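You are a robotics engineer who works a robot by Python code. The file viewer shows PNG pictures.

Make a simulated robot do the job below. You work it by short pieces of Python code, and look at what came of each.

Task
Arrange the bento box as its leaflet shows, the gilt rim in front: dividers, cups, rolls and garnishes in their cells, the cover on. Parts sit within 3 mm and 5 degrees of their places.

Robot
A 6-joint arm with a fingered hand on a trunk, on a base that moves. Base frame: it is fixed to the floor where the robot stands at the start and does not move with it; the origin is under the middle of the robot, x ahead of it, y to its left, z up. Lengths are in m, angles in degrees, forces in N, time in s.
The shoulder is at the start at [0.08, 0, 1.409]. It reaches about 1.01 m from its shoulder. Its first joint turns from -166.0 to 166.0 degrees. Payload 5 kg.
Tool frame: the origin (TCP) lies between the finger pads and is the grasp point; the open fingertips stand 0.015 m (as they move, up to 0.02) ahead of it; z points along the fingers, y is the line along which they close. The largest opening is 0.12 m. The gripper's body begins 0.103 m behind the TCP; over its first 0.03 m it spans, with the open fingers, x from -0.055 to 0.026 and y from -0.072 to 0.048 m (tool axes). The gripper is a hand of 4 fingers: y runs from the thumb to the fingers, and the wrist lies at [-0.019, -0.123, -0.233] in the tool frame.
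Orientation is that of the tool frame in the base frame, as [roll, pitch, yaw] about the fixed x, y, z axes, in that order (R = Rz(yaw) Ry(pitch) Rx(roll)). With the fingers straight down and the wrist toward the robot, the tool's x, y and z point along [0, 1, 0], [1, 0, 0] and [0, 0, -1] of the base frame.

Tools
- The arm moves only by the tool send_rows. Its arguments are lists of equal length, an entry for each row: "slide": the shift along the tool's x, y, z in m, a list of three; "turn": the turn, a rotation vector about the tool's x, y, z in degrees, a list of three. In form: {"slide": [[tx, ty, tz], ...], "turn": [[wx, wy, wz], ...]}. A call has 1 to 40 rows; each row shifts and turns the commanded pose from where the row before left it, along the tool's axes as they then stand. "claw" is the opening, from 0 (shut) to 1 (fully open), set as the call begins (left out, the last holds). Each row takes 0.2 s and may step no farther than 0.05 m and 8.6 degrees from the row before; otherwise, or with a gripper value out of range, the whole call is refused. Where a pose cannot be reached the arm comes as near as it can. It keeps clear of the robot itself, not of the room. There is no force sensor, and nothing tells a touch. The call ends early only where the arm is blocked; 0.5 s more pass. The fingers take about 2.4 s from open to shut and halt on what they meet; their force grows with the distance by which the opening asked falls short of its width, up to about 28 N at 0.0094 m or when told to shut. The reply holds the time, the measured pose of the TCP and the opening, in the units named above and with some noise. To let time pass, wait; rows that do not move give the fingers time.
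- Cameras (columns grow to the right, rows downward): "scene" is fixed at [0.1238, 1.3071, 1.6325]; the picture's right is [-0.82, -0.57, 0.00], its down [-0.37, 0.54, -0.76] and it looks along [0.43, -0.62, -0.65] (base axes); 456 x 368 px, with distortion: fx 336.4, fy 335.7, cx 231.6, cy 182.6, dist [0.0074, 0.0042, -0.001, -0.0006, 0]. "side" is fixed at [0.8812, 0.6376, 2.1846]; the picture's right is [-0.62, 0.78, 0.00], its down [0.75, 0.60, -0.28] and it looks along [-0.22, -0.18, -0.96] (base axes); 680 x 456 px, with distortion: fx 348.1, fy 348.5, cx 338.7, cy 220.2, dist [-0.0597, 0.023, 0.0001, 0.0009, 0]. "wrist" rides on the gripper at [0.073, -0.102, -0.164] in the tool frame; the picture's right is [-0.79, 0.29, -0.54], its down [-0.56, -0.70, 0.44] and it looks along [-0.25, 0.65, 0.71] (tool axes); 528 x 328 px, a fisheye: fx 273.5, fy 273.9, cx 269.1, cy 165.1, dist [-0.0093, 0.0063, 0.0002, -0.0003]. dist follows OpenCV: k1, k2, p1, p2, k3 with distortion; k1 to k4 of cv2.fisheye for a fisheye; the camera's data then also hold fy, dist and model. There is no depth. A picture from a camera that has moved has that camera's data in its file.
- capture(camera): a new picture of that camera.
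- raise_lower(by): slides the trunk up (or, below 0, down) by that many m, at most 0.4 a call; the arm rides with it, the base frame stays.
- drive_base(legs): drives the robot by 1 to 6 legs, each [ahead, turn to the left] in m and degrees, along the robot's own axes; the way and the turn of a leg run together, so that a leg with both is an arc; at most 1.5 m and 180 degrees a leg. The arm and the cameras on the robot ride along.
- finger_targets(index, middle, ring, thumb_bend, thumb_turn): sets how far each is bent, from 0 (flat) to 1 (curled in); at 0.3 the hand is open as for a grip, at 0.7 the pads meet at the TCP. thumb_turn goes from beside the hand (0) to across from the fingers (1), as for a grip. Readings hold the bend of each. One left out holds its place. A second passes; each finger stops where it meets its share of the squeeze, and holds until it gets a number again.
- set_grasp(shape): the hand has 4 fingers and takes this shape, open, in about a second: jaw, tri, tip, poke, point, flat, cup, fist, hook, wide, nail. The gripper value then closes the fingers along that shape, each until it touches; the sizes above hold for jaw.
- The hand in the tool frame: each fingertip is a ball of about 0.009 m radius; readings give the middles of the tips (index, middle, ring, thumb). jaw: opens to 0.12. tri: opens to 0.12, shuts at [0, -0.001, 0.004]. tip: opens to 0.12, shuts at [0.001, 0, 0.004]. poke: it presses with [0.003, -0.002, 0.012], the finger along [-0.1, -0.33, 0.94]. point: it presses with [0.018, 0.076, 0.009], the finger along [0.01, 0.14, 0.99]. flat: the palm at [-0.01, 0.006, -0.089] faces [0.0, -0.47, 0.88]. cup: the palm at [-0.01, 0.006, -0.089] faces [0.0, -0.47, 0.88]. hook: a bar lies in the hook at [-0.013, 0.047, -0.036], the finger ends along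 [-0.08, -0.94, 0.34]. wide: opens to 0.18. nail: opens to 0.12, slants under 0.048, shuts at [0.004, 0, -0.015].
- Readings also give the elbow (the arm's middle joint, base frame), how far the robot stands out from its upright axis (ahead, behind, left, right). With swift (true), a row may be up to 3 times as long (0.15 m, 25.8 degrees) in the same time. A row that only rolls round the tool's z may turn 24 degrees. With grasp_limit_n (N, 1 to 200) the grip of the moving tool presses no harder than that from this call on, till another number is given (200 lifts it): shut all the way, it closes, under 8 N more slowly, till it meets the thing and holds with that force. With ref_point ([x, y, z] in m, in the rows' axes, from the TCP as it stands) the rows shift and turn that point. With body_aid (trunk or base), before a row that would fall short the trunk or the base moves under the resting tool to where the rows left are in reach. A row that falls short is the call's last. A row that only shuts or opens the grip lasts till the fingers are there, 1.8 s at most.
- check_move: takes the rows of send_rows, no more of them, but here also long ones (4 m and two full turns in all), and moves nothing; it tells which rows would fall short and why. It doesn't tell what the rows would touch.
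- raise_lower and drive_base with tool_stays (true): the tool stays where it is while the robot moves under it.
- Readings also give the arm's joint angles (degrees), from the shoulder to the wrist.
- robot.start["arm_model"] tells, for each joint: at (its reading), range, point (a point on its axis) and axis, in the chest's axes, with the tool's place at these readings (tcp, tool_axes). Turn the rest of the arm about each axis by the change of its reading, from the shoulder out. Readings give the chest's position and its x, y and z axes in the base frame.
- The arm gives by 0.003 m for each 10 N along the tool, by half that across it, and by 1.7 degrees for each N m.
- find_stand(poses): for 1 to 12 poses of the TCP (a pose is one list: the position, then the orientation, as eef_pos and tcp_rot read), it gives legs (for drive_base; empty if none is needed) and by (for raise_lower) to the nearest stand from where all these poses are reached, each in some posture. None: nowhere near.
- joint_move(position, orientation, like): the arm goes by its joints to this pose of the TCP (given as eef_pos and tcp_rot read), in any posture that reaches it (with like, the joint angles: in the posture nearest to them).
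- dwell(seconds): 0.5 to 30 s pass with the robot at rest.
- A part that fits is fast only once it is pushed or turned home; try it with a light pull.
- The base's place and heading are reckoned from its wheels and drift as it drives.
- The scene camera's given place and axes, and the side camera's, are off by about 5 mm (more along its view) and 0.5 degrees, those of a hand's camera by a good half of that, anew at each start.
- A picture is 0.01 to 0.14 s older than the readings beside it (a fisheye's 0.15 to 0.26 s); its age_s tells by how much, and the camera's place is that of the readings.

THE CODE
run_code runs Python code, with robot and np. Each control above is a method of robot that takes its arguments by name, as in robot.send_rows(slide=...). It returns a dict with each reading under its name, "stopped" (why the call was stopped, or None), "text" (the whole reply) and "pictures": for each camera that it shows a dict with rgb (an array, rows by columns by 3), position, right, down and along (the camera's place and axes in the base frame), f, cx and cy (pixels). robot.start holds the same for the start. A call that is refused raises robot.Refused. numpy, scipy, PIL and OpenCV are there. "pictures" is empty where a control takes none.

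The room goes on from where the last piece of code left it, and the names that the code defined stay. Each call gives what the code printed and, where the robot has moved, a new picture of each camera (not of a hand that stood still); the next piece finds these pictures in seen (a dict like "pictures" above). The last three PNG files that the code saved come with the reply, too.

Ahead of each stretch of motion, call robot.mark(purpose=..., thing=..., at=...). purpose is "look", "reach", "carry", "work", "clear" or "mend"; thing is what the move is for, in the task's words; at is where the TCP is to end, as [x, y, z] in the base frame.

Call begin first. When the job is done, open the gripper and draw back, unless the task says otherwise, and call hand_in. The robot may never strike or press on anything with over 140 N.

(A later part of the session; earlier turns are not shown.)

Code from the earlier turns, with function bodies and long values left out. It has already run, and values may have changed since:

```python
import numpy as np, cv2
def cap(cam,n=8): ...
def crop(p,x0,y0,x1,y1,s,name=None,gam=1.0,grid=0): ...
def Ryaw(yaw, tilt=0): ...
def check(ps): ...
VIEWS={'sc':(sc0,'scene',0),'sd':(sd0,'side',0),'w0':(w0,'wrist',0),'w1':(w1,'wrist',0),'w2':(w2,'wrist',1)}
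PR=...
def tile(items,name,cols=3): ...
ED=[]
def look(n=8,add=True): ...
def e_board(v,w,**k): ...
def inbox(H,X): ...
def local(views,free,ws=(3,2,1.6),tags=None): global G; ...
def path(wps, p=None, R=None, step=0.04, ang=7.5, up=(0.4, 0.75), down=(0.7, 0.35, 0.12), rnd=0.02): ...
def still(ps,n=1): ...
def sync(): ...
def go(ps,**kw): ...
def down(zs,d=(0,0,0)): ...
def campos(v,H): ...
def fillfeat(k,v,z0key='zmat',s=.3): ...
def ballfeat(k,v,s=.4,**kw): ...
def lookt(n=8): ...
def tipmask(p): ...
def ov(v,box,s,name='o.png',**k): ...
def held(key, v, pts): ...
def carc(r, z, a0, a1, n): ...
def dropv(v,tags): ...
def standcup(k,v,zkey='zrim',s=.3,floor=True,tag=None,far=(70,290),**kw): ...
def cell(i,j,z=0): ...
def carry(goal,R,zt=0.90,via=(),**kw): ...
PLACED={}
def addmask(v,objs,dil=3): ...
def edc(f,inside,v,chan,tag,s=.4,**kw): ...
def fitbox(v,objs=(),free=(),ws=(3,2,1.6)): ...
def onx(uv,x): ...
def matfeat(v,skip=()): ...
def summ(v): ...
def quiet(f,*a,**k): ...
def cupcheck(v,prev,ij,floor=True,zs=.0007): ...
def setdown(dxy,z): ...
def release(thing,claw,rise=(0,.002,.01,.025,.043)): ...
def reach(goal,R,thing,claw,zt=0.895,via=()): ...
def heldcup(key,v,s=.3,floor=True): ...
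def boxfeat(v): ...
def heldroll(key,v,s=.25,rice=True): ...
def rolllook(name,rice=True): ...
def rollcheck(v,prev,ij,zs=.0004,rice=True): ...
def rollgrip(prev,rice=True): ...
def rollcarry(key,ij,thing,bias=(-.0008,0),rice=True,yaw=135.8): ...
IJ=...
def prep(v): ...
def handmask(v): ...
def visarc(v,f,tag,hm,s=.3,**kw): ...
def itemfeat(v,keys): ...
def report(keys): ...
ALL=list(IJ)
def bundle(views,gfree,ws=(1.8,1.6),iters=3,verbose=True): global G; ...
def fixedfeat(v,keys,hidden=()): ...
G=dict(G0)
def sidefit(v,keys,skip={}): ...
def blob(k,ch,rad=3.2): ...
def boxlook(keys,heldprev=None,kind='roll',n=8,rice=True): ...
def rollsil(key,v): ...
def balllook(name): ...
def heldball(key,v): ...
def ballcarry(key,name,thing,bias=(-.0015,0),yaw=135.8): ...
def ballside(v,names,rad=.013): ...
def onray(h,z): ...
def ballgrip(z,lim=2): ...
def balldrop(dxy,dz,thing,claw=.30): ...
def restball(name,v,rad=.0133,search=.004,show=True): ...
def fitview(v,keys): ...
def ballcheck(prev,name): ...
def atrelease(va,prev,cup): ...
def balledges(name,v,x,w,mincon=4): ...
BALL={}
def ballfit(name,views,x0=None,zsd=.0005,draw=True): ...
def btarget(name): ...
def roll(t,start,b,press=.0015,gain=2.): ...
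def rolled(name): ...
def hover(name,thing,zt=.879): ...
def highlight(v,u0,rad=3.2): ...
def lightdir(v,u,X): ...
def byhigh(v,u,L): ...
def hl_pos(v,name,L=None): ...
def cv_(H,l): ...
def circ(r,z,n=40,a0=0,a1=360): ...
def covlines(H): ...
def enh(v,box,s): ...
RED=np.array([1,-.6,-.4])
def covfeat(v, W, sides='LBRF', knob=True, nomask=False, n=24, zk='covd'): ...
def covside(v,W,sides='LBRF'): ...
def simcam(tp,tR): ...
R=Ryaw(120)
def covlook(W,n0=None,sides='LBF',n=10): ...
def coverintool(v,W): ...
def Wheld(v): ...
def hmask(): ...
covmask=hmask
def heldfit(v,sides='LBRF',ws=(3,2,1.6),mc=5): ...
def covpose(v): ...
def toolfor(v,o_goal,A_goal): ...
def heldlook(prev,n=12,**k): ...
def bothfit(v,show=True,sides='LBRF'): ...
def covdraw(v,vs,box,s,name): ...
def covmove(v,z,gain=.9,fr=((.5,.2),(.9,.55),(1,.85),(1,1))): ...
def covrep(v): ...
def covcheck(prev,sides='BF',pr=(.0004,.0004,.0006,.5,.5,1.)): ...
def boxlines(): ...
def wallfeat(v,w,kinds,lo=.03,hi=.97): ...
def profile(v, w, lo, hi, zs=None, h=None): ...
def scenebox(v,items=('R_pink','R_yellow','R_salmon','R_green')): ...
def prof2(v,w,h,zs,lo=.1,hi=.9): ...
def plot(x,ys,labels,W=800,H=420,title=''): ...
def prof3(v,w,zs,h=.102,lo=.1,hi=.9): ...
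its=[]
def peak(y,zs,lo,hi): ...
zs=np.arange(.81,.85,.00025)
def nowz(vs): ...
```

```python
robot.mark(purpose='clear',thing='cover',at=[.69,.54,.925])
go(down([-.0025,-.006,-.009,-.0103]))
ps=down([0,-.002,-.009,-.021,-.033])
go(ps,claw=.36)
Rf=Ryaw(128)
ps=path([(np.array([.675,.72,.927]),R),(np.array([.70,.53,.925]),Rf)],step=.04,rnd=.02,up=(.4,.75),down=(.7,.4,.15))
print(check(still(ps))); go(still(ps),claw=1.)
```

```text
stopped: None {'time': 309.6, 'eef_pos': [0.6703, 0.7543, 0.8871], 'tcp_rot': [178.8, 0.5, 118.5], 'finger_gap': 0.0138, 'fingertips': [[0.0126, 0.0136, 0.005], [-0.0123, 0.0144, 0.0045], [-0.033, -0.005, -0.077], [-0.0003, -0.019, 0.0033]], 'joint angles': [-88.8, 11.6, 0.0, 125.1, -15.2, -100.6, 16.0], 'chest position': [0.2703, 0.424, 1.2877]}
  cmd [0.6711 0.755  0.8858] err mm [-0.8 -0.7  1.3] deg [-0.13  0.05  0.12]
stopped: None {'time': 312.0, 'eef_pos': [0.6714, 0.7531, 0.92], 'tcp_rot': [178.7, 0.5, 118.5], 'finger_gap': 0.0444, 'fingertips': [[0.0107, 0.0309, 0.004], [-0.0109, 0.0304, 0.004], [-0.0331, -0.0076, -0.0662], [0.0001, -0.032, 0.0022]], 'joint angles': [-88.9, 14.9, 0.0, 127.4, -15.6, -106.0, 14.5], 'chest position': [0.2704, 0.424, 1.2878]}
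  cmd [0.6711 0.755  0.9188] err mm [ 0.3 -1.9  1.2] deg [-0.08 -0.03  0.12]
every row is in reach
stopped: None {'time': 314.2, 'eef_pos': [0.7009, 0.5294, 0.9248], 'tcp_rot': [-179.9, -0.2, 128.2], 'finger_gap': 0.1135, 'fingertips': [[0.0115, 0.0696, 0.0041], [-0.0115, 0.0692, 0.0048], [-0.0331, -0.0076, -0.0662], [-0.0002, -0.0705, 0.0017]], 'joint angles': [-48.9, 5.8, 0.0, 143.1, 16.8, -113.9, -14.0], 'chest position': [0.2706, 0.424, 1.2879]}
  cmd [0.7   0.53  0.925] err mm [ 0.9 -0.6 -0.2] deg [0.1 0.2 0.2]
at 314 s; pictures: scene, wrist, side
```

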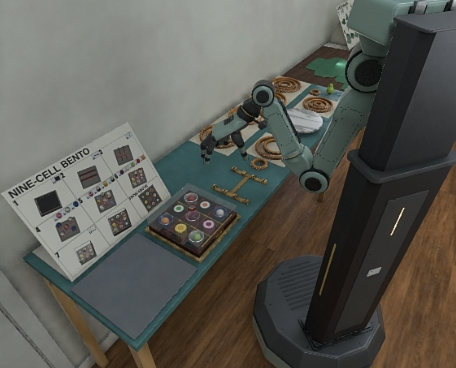

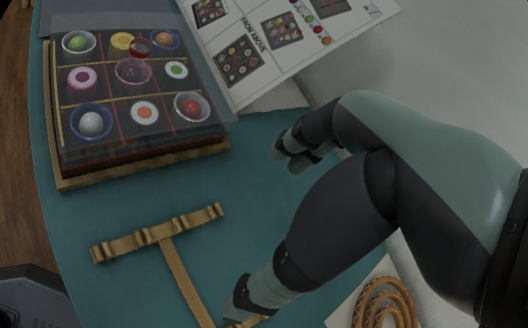

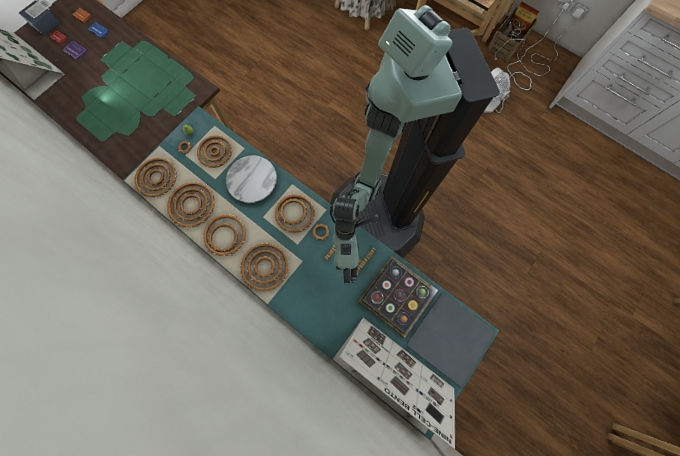

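```python
v=look(20); vf=v
crop(VIEWS[v][0],30,0,260,200,7,'a.png',.6,20)
VIEWS['c_c6']=(cap('scene',32),'scene',0); VIEWS['s_c6']=(cap('side',32),'side',0); nowz('c_c6')
tile([crop(VIEWS['s_c1'][0],355,255,440,340,10,None,.8),crop(VIEWS['s_c6'][0],355,255,440,340,10,None,.8)],'b.png',cols=2)
sidefit('s_c6',ALL)
fitview(v,ALL); print(G['n_'+v])
its=[]
for nm in ['b_red','b_orange','b_green','b_white','b_purple']:
    old=BALL[nm].copy()
    try:
        if nm!='b_purple': ballfit(nm,['s_c6'],x0=old[:2])
        its+=ballfit(nm,[v],x0=old[:2]); print('   highlight',hl_pos(v,nm))
    except Exception as e: print(nm,e)
    BALL[nm]=old
tile(its,'o.png',cols=3)
```

```text
w133 cam-derived tool [0.6996 0.5301 0.9242] minus cmd mm [-0.4  0.1 -0.8] deg [0.09 0.08 0.18]
c_c6 L 0.1 [0.8286, 0.8289]
c_c6 L 0.55 [0.8294, 0.8297]
c_c6 F 0.1 [0.8304, 0.8295]
c_c6 F 0.55 [0.8304, 0.8296]
P_blue1 n 34 rms 0.6 r 0.0214 err [ 2.8 -6.8] minus wrist [ 2.8 -6.6]
P_pink n 34 rms 0.38 r 0.0247 err [1.3 0.2] minus wrist [ 0.5 -0.4]
P_blue2 n 30 rms 0.36 r 0.0255 err [0.7 0.6] minus wrist [0.4 1.2]
P_silverA n 33 rms 0.32 r 0.0247 err [-0.  -0.9] minus wrist [ 0.3 -0.8]
P_silverB n 36 rms 0.26 r 0.0244 err [-1.7 -0.8] minus wrist [0.1 0. ]
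R_green n 36 rms 0.04 r 0.0162 err [-1.  -0.7] minus wrist [ 0.2 -0.3]
R_pink n 36 rms 0.05 r 0.0085 err [ 0.  -0.2] minus wrist [ 0.8 -0.3]
R_yellow n 36 rms 0.09 r 0.018 err [ 0.1 -1.7] minus wrist [ 0.4 -0.7]
R_salmon n 36 rms 0.05 r 0.0162 err [ 0.  -0.2] minus wrist [0.5 0.2]
Traceback (most recent call last):
  File "code198", line 6, in <module>
    fitview(v,ALL); print(G['n_'+v])
    ~~~~~~~^^^^^^^
  File "code133", line 3, in fitview
    addmask(v,list(PLACED.values())); matfeat(v); boxfeat(v)
    ~~~~~~~^^^^^^^^^^^^^^^^^^^^^^^^^
  File "code80", line 3, in addmask
    c=camof(v,G); m=VIEWS[v][0]['mask']
                    ~~~~~~~~~~~^^^^^^^^
KeyError: 'mask'
at 324 s; pictures: a.png, b.png
```

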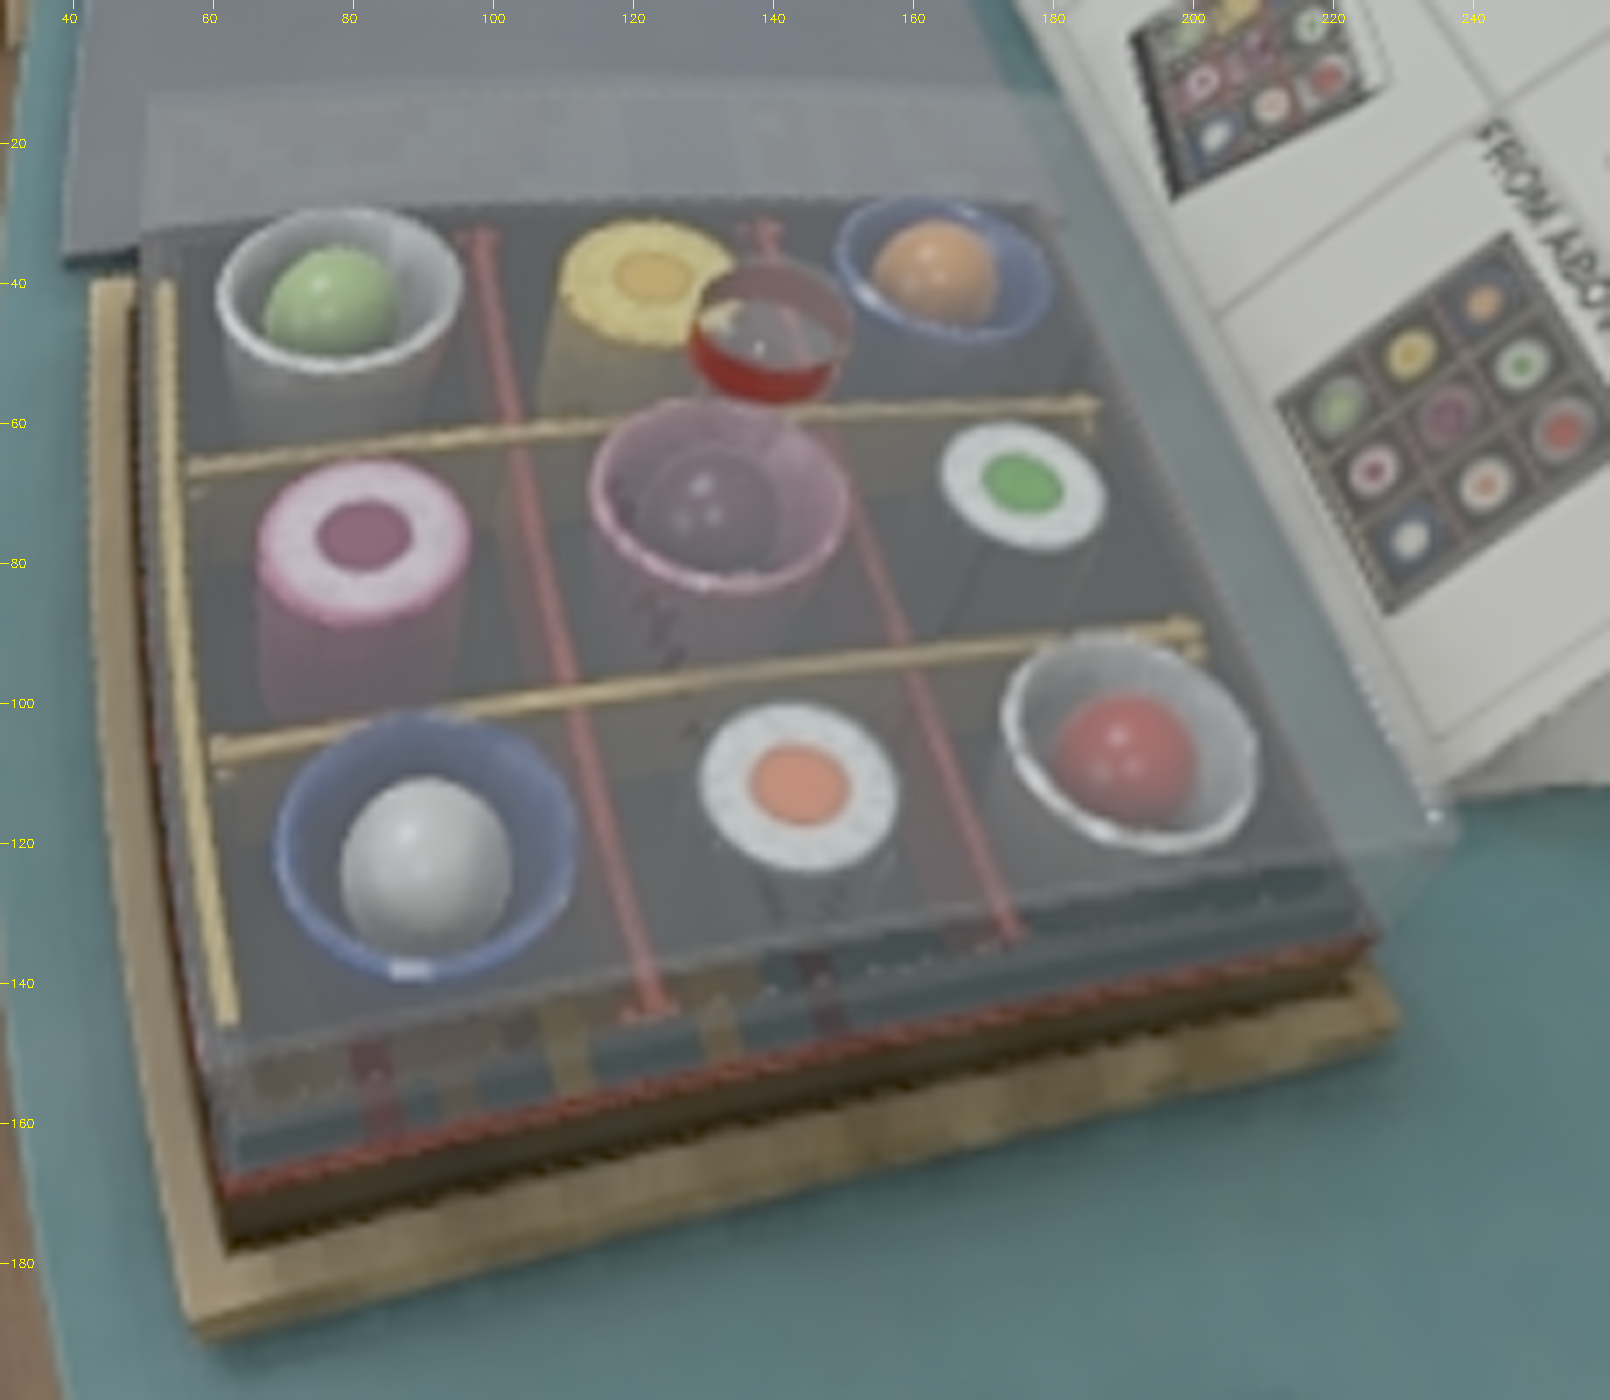

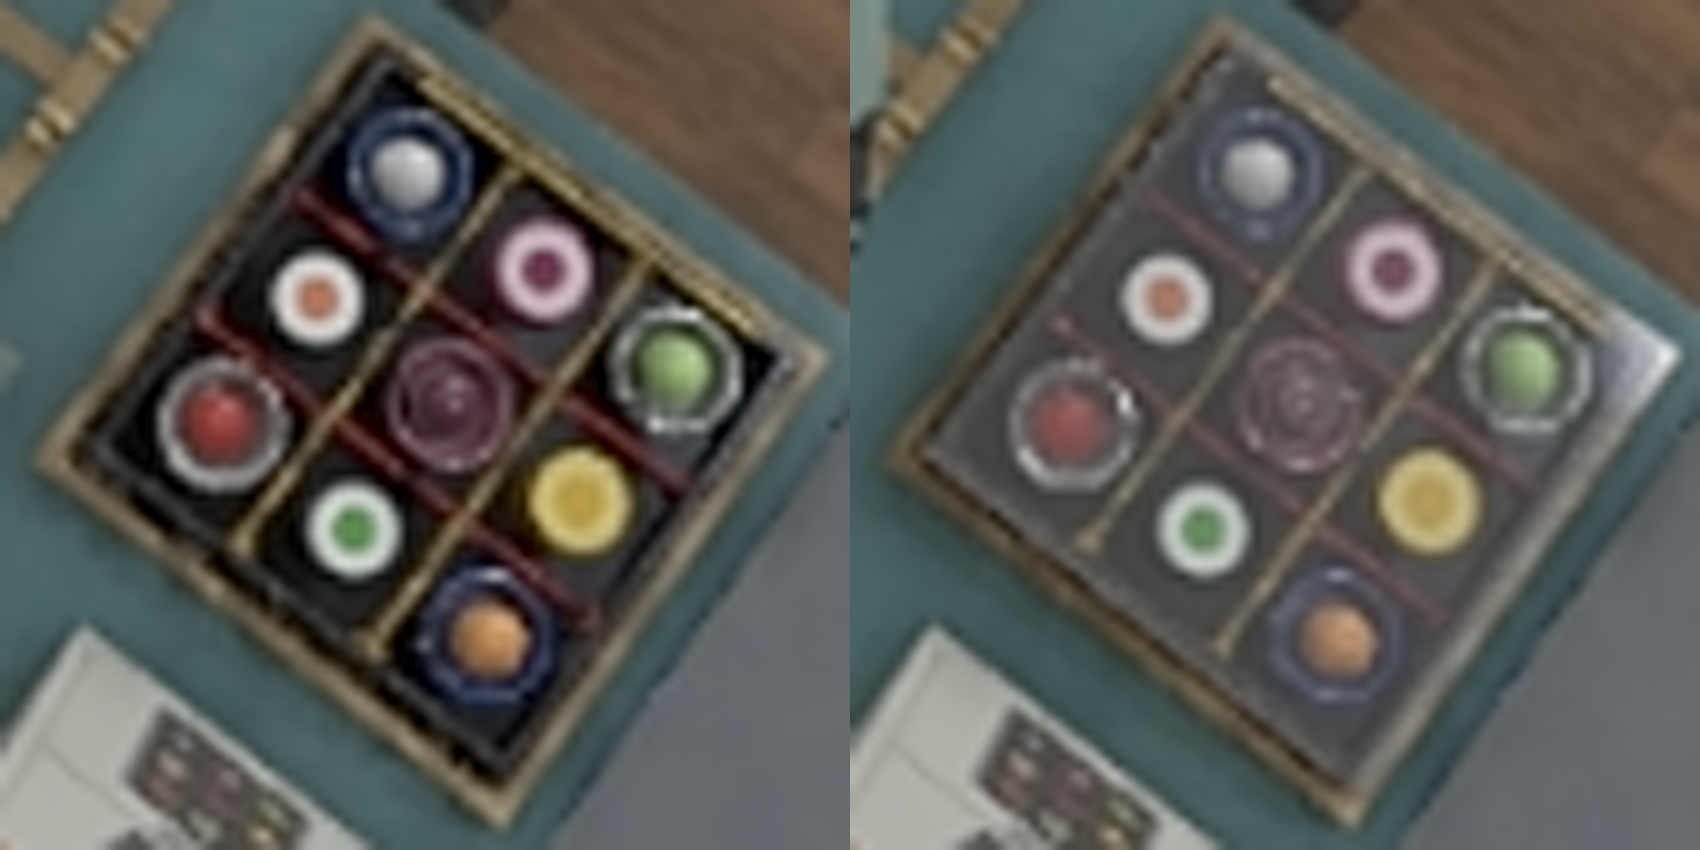

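```python
v=vf; VIEWS[v][0]['mask']=covmask(); VIEWS[v][0]['mask'][:, :270]=0
PR['n_'+v]=(np.zeros(6),np.array([.002]*3+[.15]*3)); G['n_'+v]=np.array([.0016,.0005,0,0,0,0]); ED[:]=[e for e in ED if e['v']!=v]
addmask(v,list(PLACED.values())); boxfeat(v); dropv(v,['boardL']); e_board(v,'F'); quiet(local,[v],['n_'+v],ws=(3.5,2.5,2))
itemfeat(v,ALL); quiet(local,[v],['n_'+v],ws=(2,1.6)); summ(v); print(G['n_'+v])
old={k:G[k].copy() for k in ALL}
quiet(local,[v],list(ALL),ws=(2,1.6),tags=list(ALL))
for k in ALL: print(k,'to cell mm',((inbox(G,np.r_[G[k],0])[:2]-np.array(IJ[k])*.0624)*1000).round(1),'change',((G[k]-old[k])*1000).round(1)); G[k]=old[k]
its=[]
for nm in ['b_red','b_orange','b_green','b_white','b_purple']:
    o_=BALL[nm].copy()
    try:
        if nm!='b_purple': ballfit(nm,['s_c6'],x0=o_[:2])
        its+=ballfit(nm,[v],x0=o_[:2]); print('   highlight',hl_pos(v,nm))
    except Exception as e: print(nm,e)
    BALL[nm]=o_
tile(its,'o.png',cols=3)
zs=np.arange(.805,.85,.00025); c=inbox(G,campos(v,G)); print(c); its=[]
for lo,hi in ((.05,.25),(.75,.95)):
    P=prof2(v,'R',.1023,zs,lo,hi); its+=[plot(zs*1000,[P[:,0],P[:,1],P[:,2]],['R','G','B'],title='right wall %.2f'%lo)]
P=prof2('w123','R',.1023,zs,.05,.3); its+=[plot(zs*1000,[P[:,0],P[:,1],P[:,2]],['R','G','B'],title='bare box (other view)')]
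tile(its,'a.png',cols=2)
```

```text
{'pB': (5, 0.25), 'pF': (15, 0.1), 'pL': (1, 0.37), 'pR': (2, 0.25), 'gilt': (40, 0.18), 'boardF': (14, 0.32), 'P_blue1': (24, 0.6), 'P_pink': (28, 0.51), 'P_blue2': (26, 0.5), 'P_silverA': (29, 0.12), 'P_silverB': (27, 0.31), 'R_green': (16, 0.14), 'R_pink': (16, 0.12), 'R_yellow': (16, 0.62), 'R_salmon': (16, 0.18)}
[ 0.0019 -0.0006 -0.0011  0.0617  0.0294  0.0379]
P_blue1 to cell mm [-0.1 -0.4] change [-0.  -0.1]
P_pink to cell mm [0.9 0.7] change [0.1 0. ]
P_blue2 to cell mm [ 0.5 -0.3] change [0.1 0.2]
P_silverA to cell mm [-0.4 -0.2] change [-0.2  0.1]
P_silverB to cell mm [-1.9 -0.6] change [-0.   0.1]
R_green to cell mm [-1.4 -0.4] change [-0.   0.1]
R_pink to cell mm [-0.8  0. ] change [-0.1 -0.1]
R_yellow to cell mm [ 0.  -1.3] change [ 0.3 -0.3]
R_salmon to cell mm [-0.5 -0.4] change [-0.1 -0.1]
b_red ['s_c6'] n [36] rms 0.15 z 0.838 r 0.0117 to cell [-1.1 -1.3] 1.7 to cup [ 0.8 -0.6]
b_red ['w133'] n [24] rms 0.13 z 0.838 r 0.0125 to cell [-1.1 -1.4] 1.8 to cup [ 0.7 -0.7]
   highlight [-1.9 -1.8]
b_orange ['s_c6'] n [36] rms 0.24 z 0.838 r 0.0119 to cell [-0.8  1.9] 2.1 to cup [-0.8  2.2]
b_orange ['w133'] n [22] rms 0.29 z 0.838 r 0.0131 to cell [0.1 1.8] 1.8 to cup [0.1 2.1]
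   highlight [-0.3  2.1]
b_green ['s_c6'] n [36] rms 0.32 z 0.838 r 0.0115 to cell [-2.8 -0.8] 2.9 to cup [-2.6 -0.6]
b_green ['w133'] n [20] rms 0.22 z 0.838 r 0.0129 to cell [-1.5 -1. ] 1.8 to cup [-1.3 -0.7]
   highlight [-1.6 -1.3]
b_white ['s_c6'] n [36] rms 0.12 z 0.838 r 0.0124 to cell [ 0.6 -0.6] 0.8 to cup [ 0.2 -0.1]
b_white ['w133'] n [28] rms 0.19 z 0.838 r 0.0134 to cell [ 0.5 -1.3] 1.4 to cup [ 0.1 -0.8]
   highlight [ 0.2 -0.8]
b_purple ['w133'] n [21] rms 0.15 z 0.838 r 0.0123 to cell [ 0.8 -0.1] 0.8 to cup [-0.  -0.8]
   highlight [0.3 0.1]
[-0.1012 -0.2301  1.0867]
at 324 s; pictures: o.png, a.png
```

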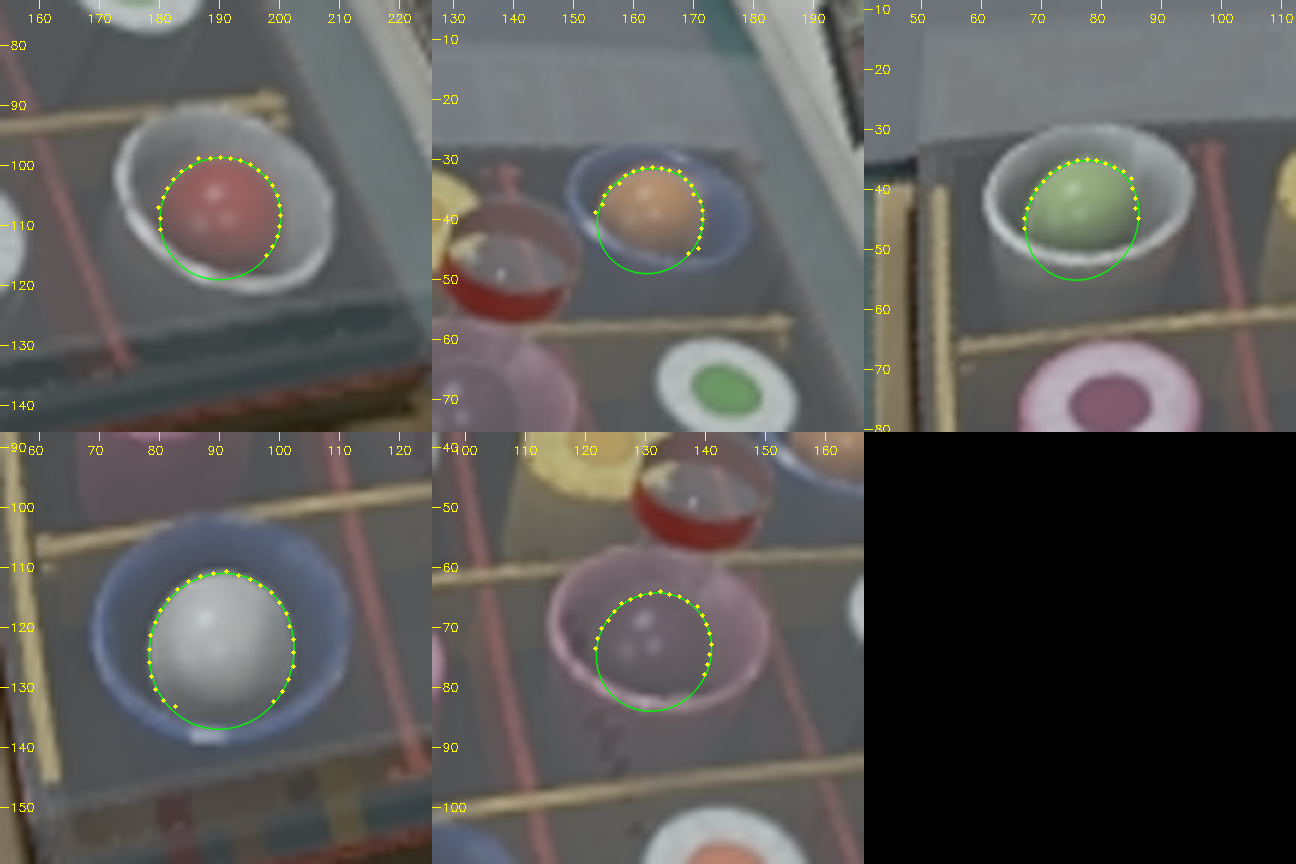

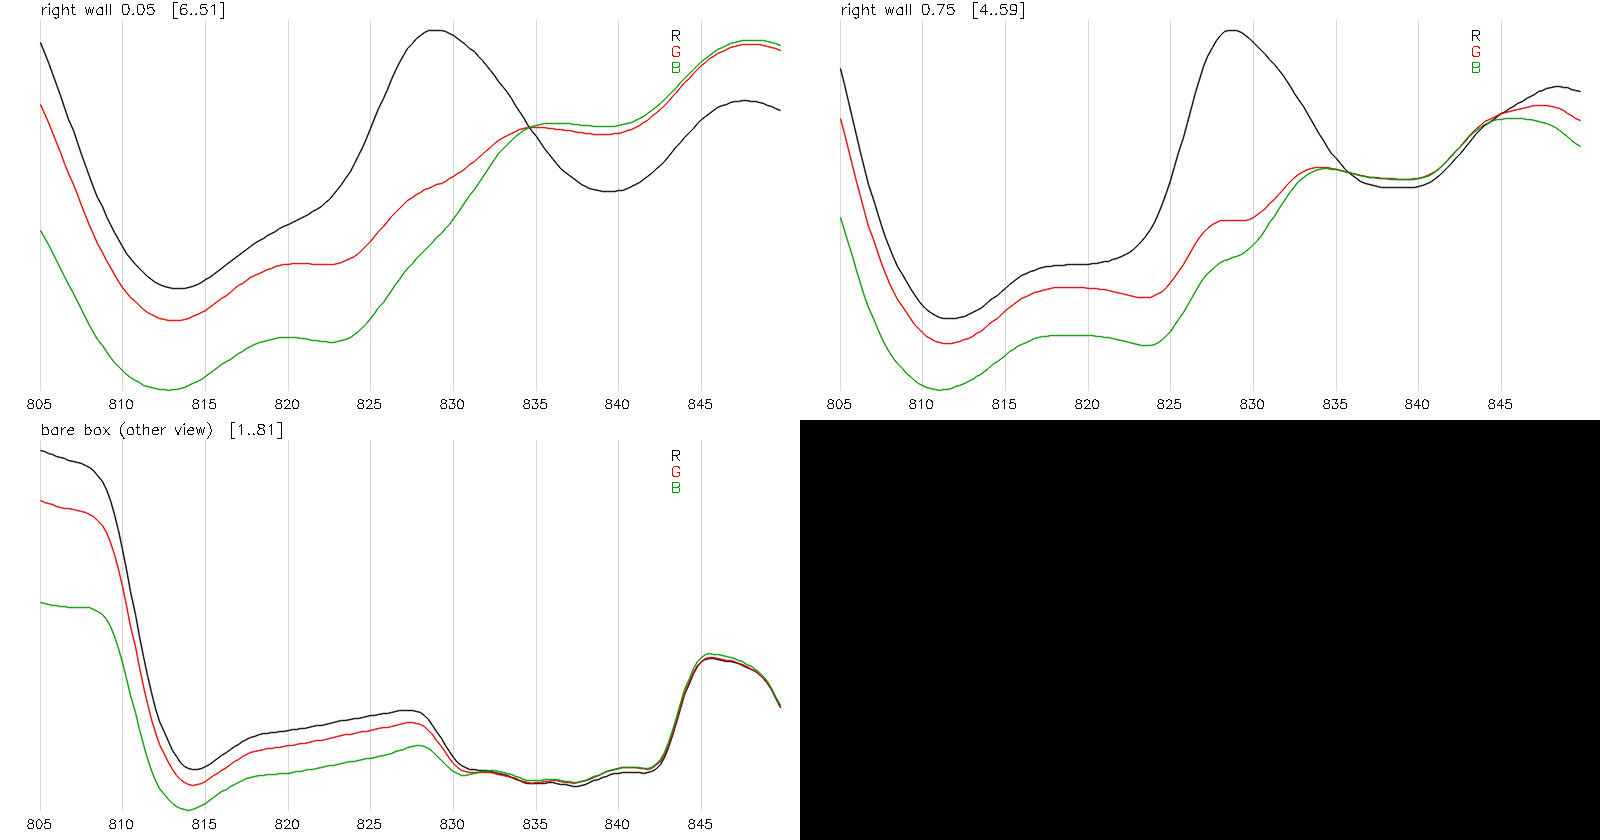

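```python
a=robot.start['pictures']['side']['rgb'].astype(np.float32); b_=VIEWS['s_c6'][0]['f32']
box=(130,100,510,456)
tile([crop({'f32':a},*box,2,None,.8),crop({'f32':b_},*box,2,None,.8)],'a.png',cols=2)
```

```text
at 324 s; pictures: a.png
```

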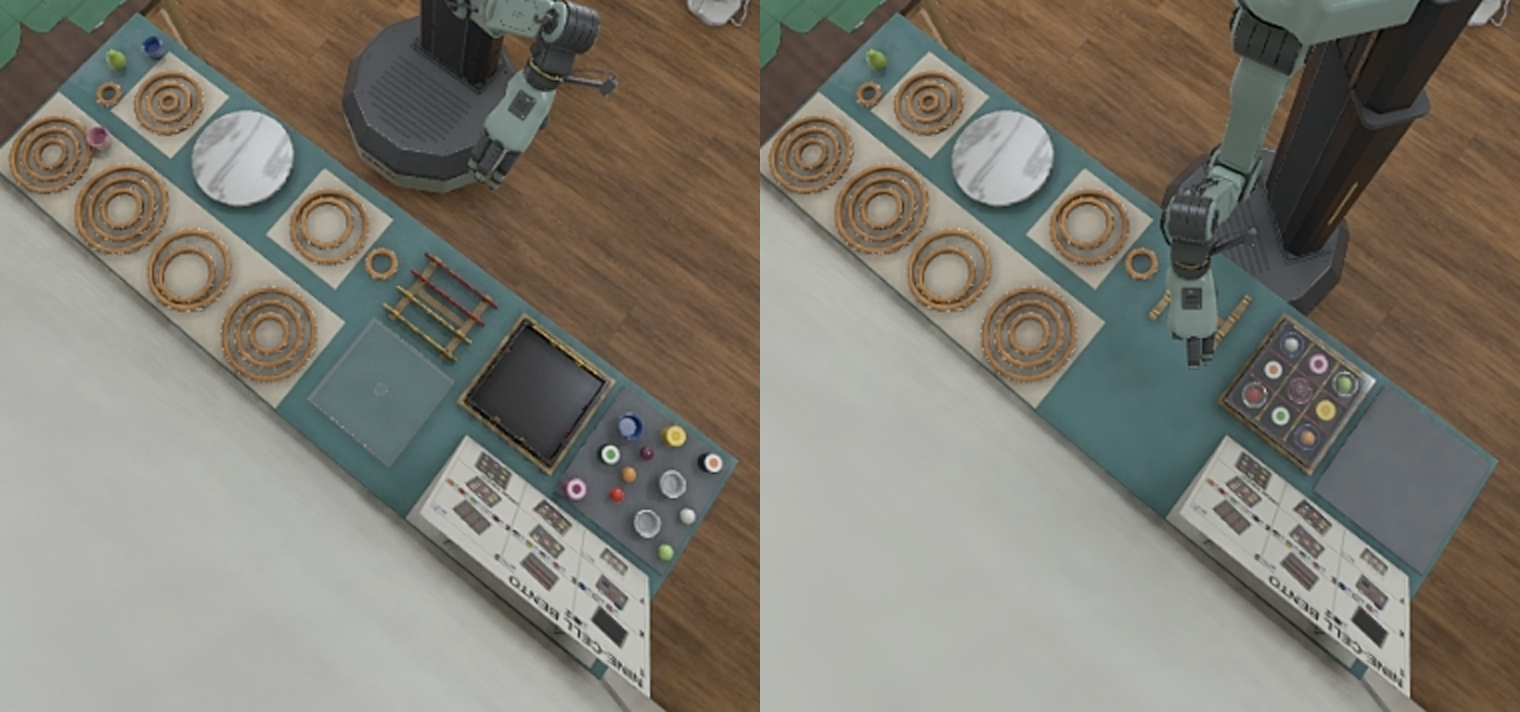

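Request:
hand_in()

```text
Handed in.
```

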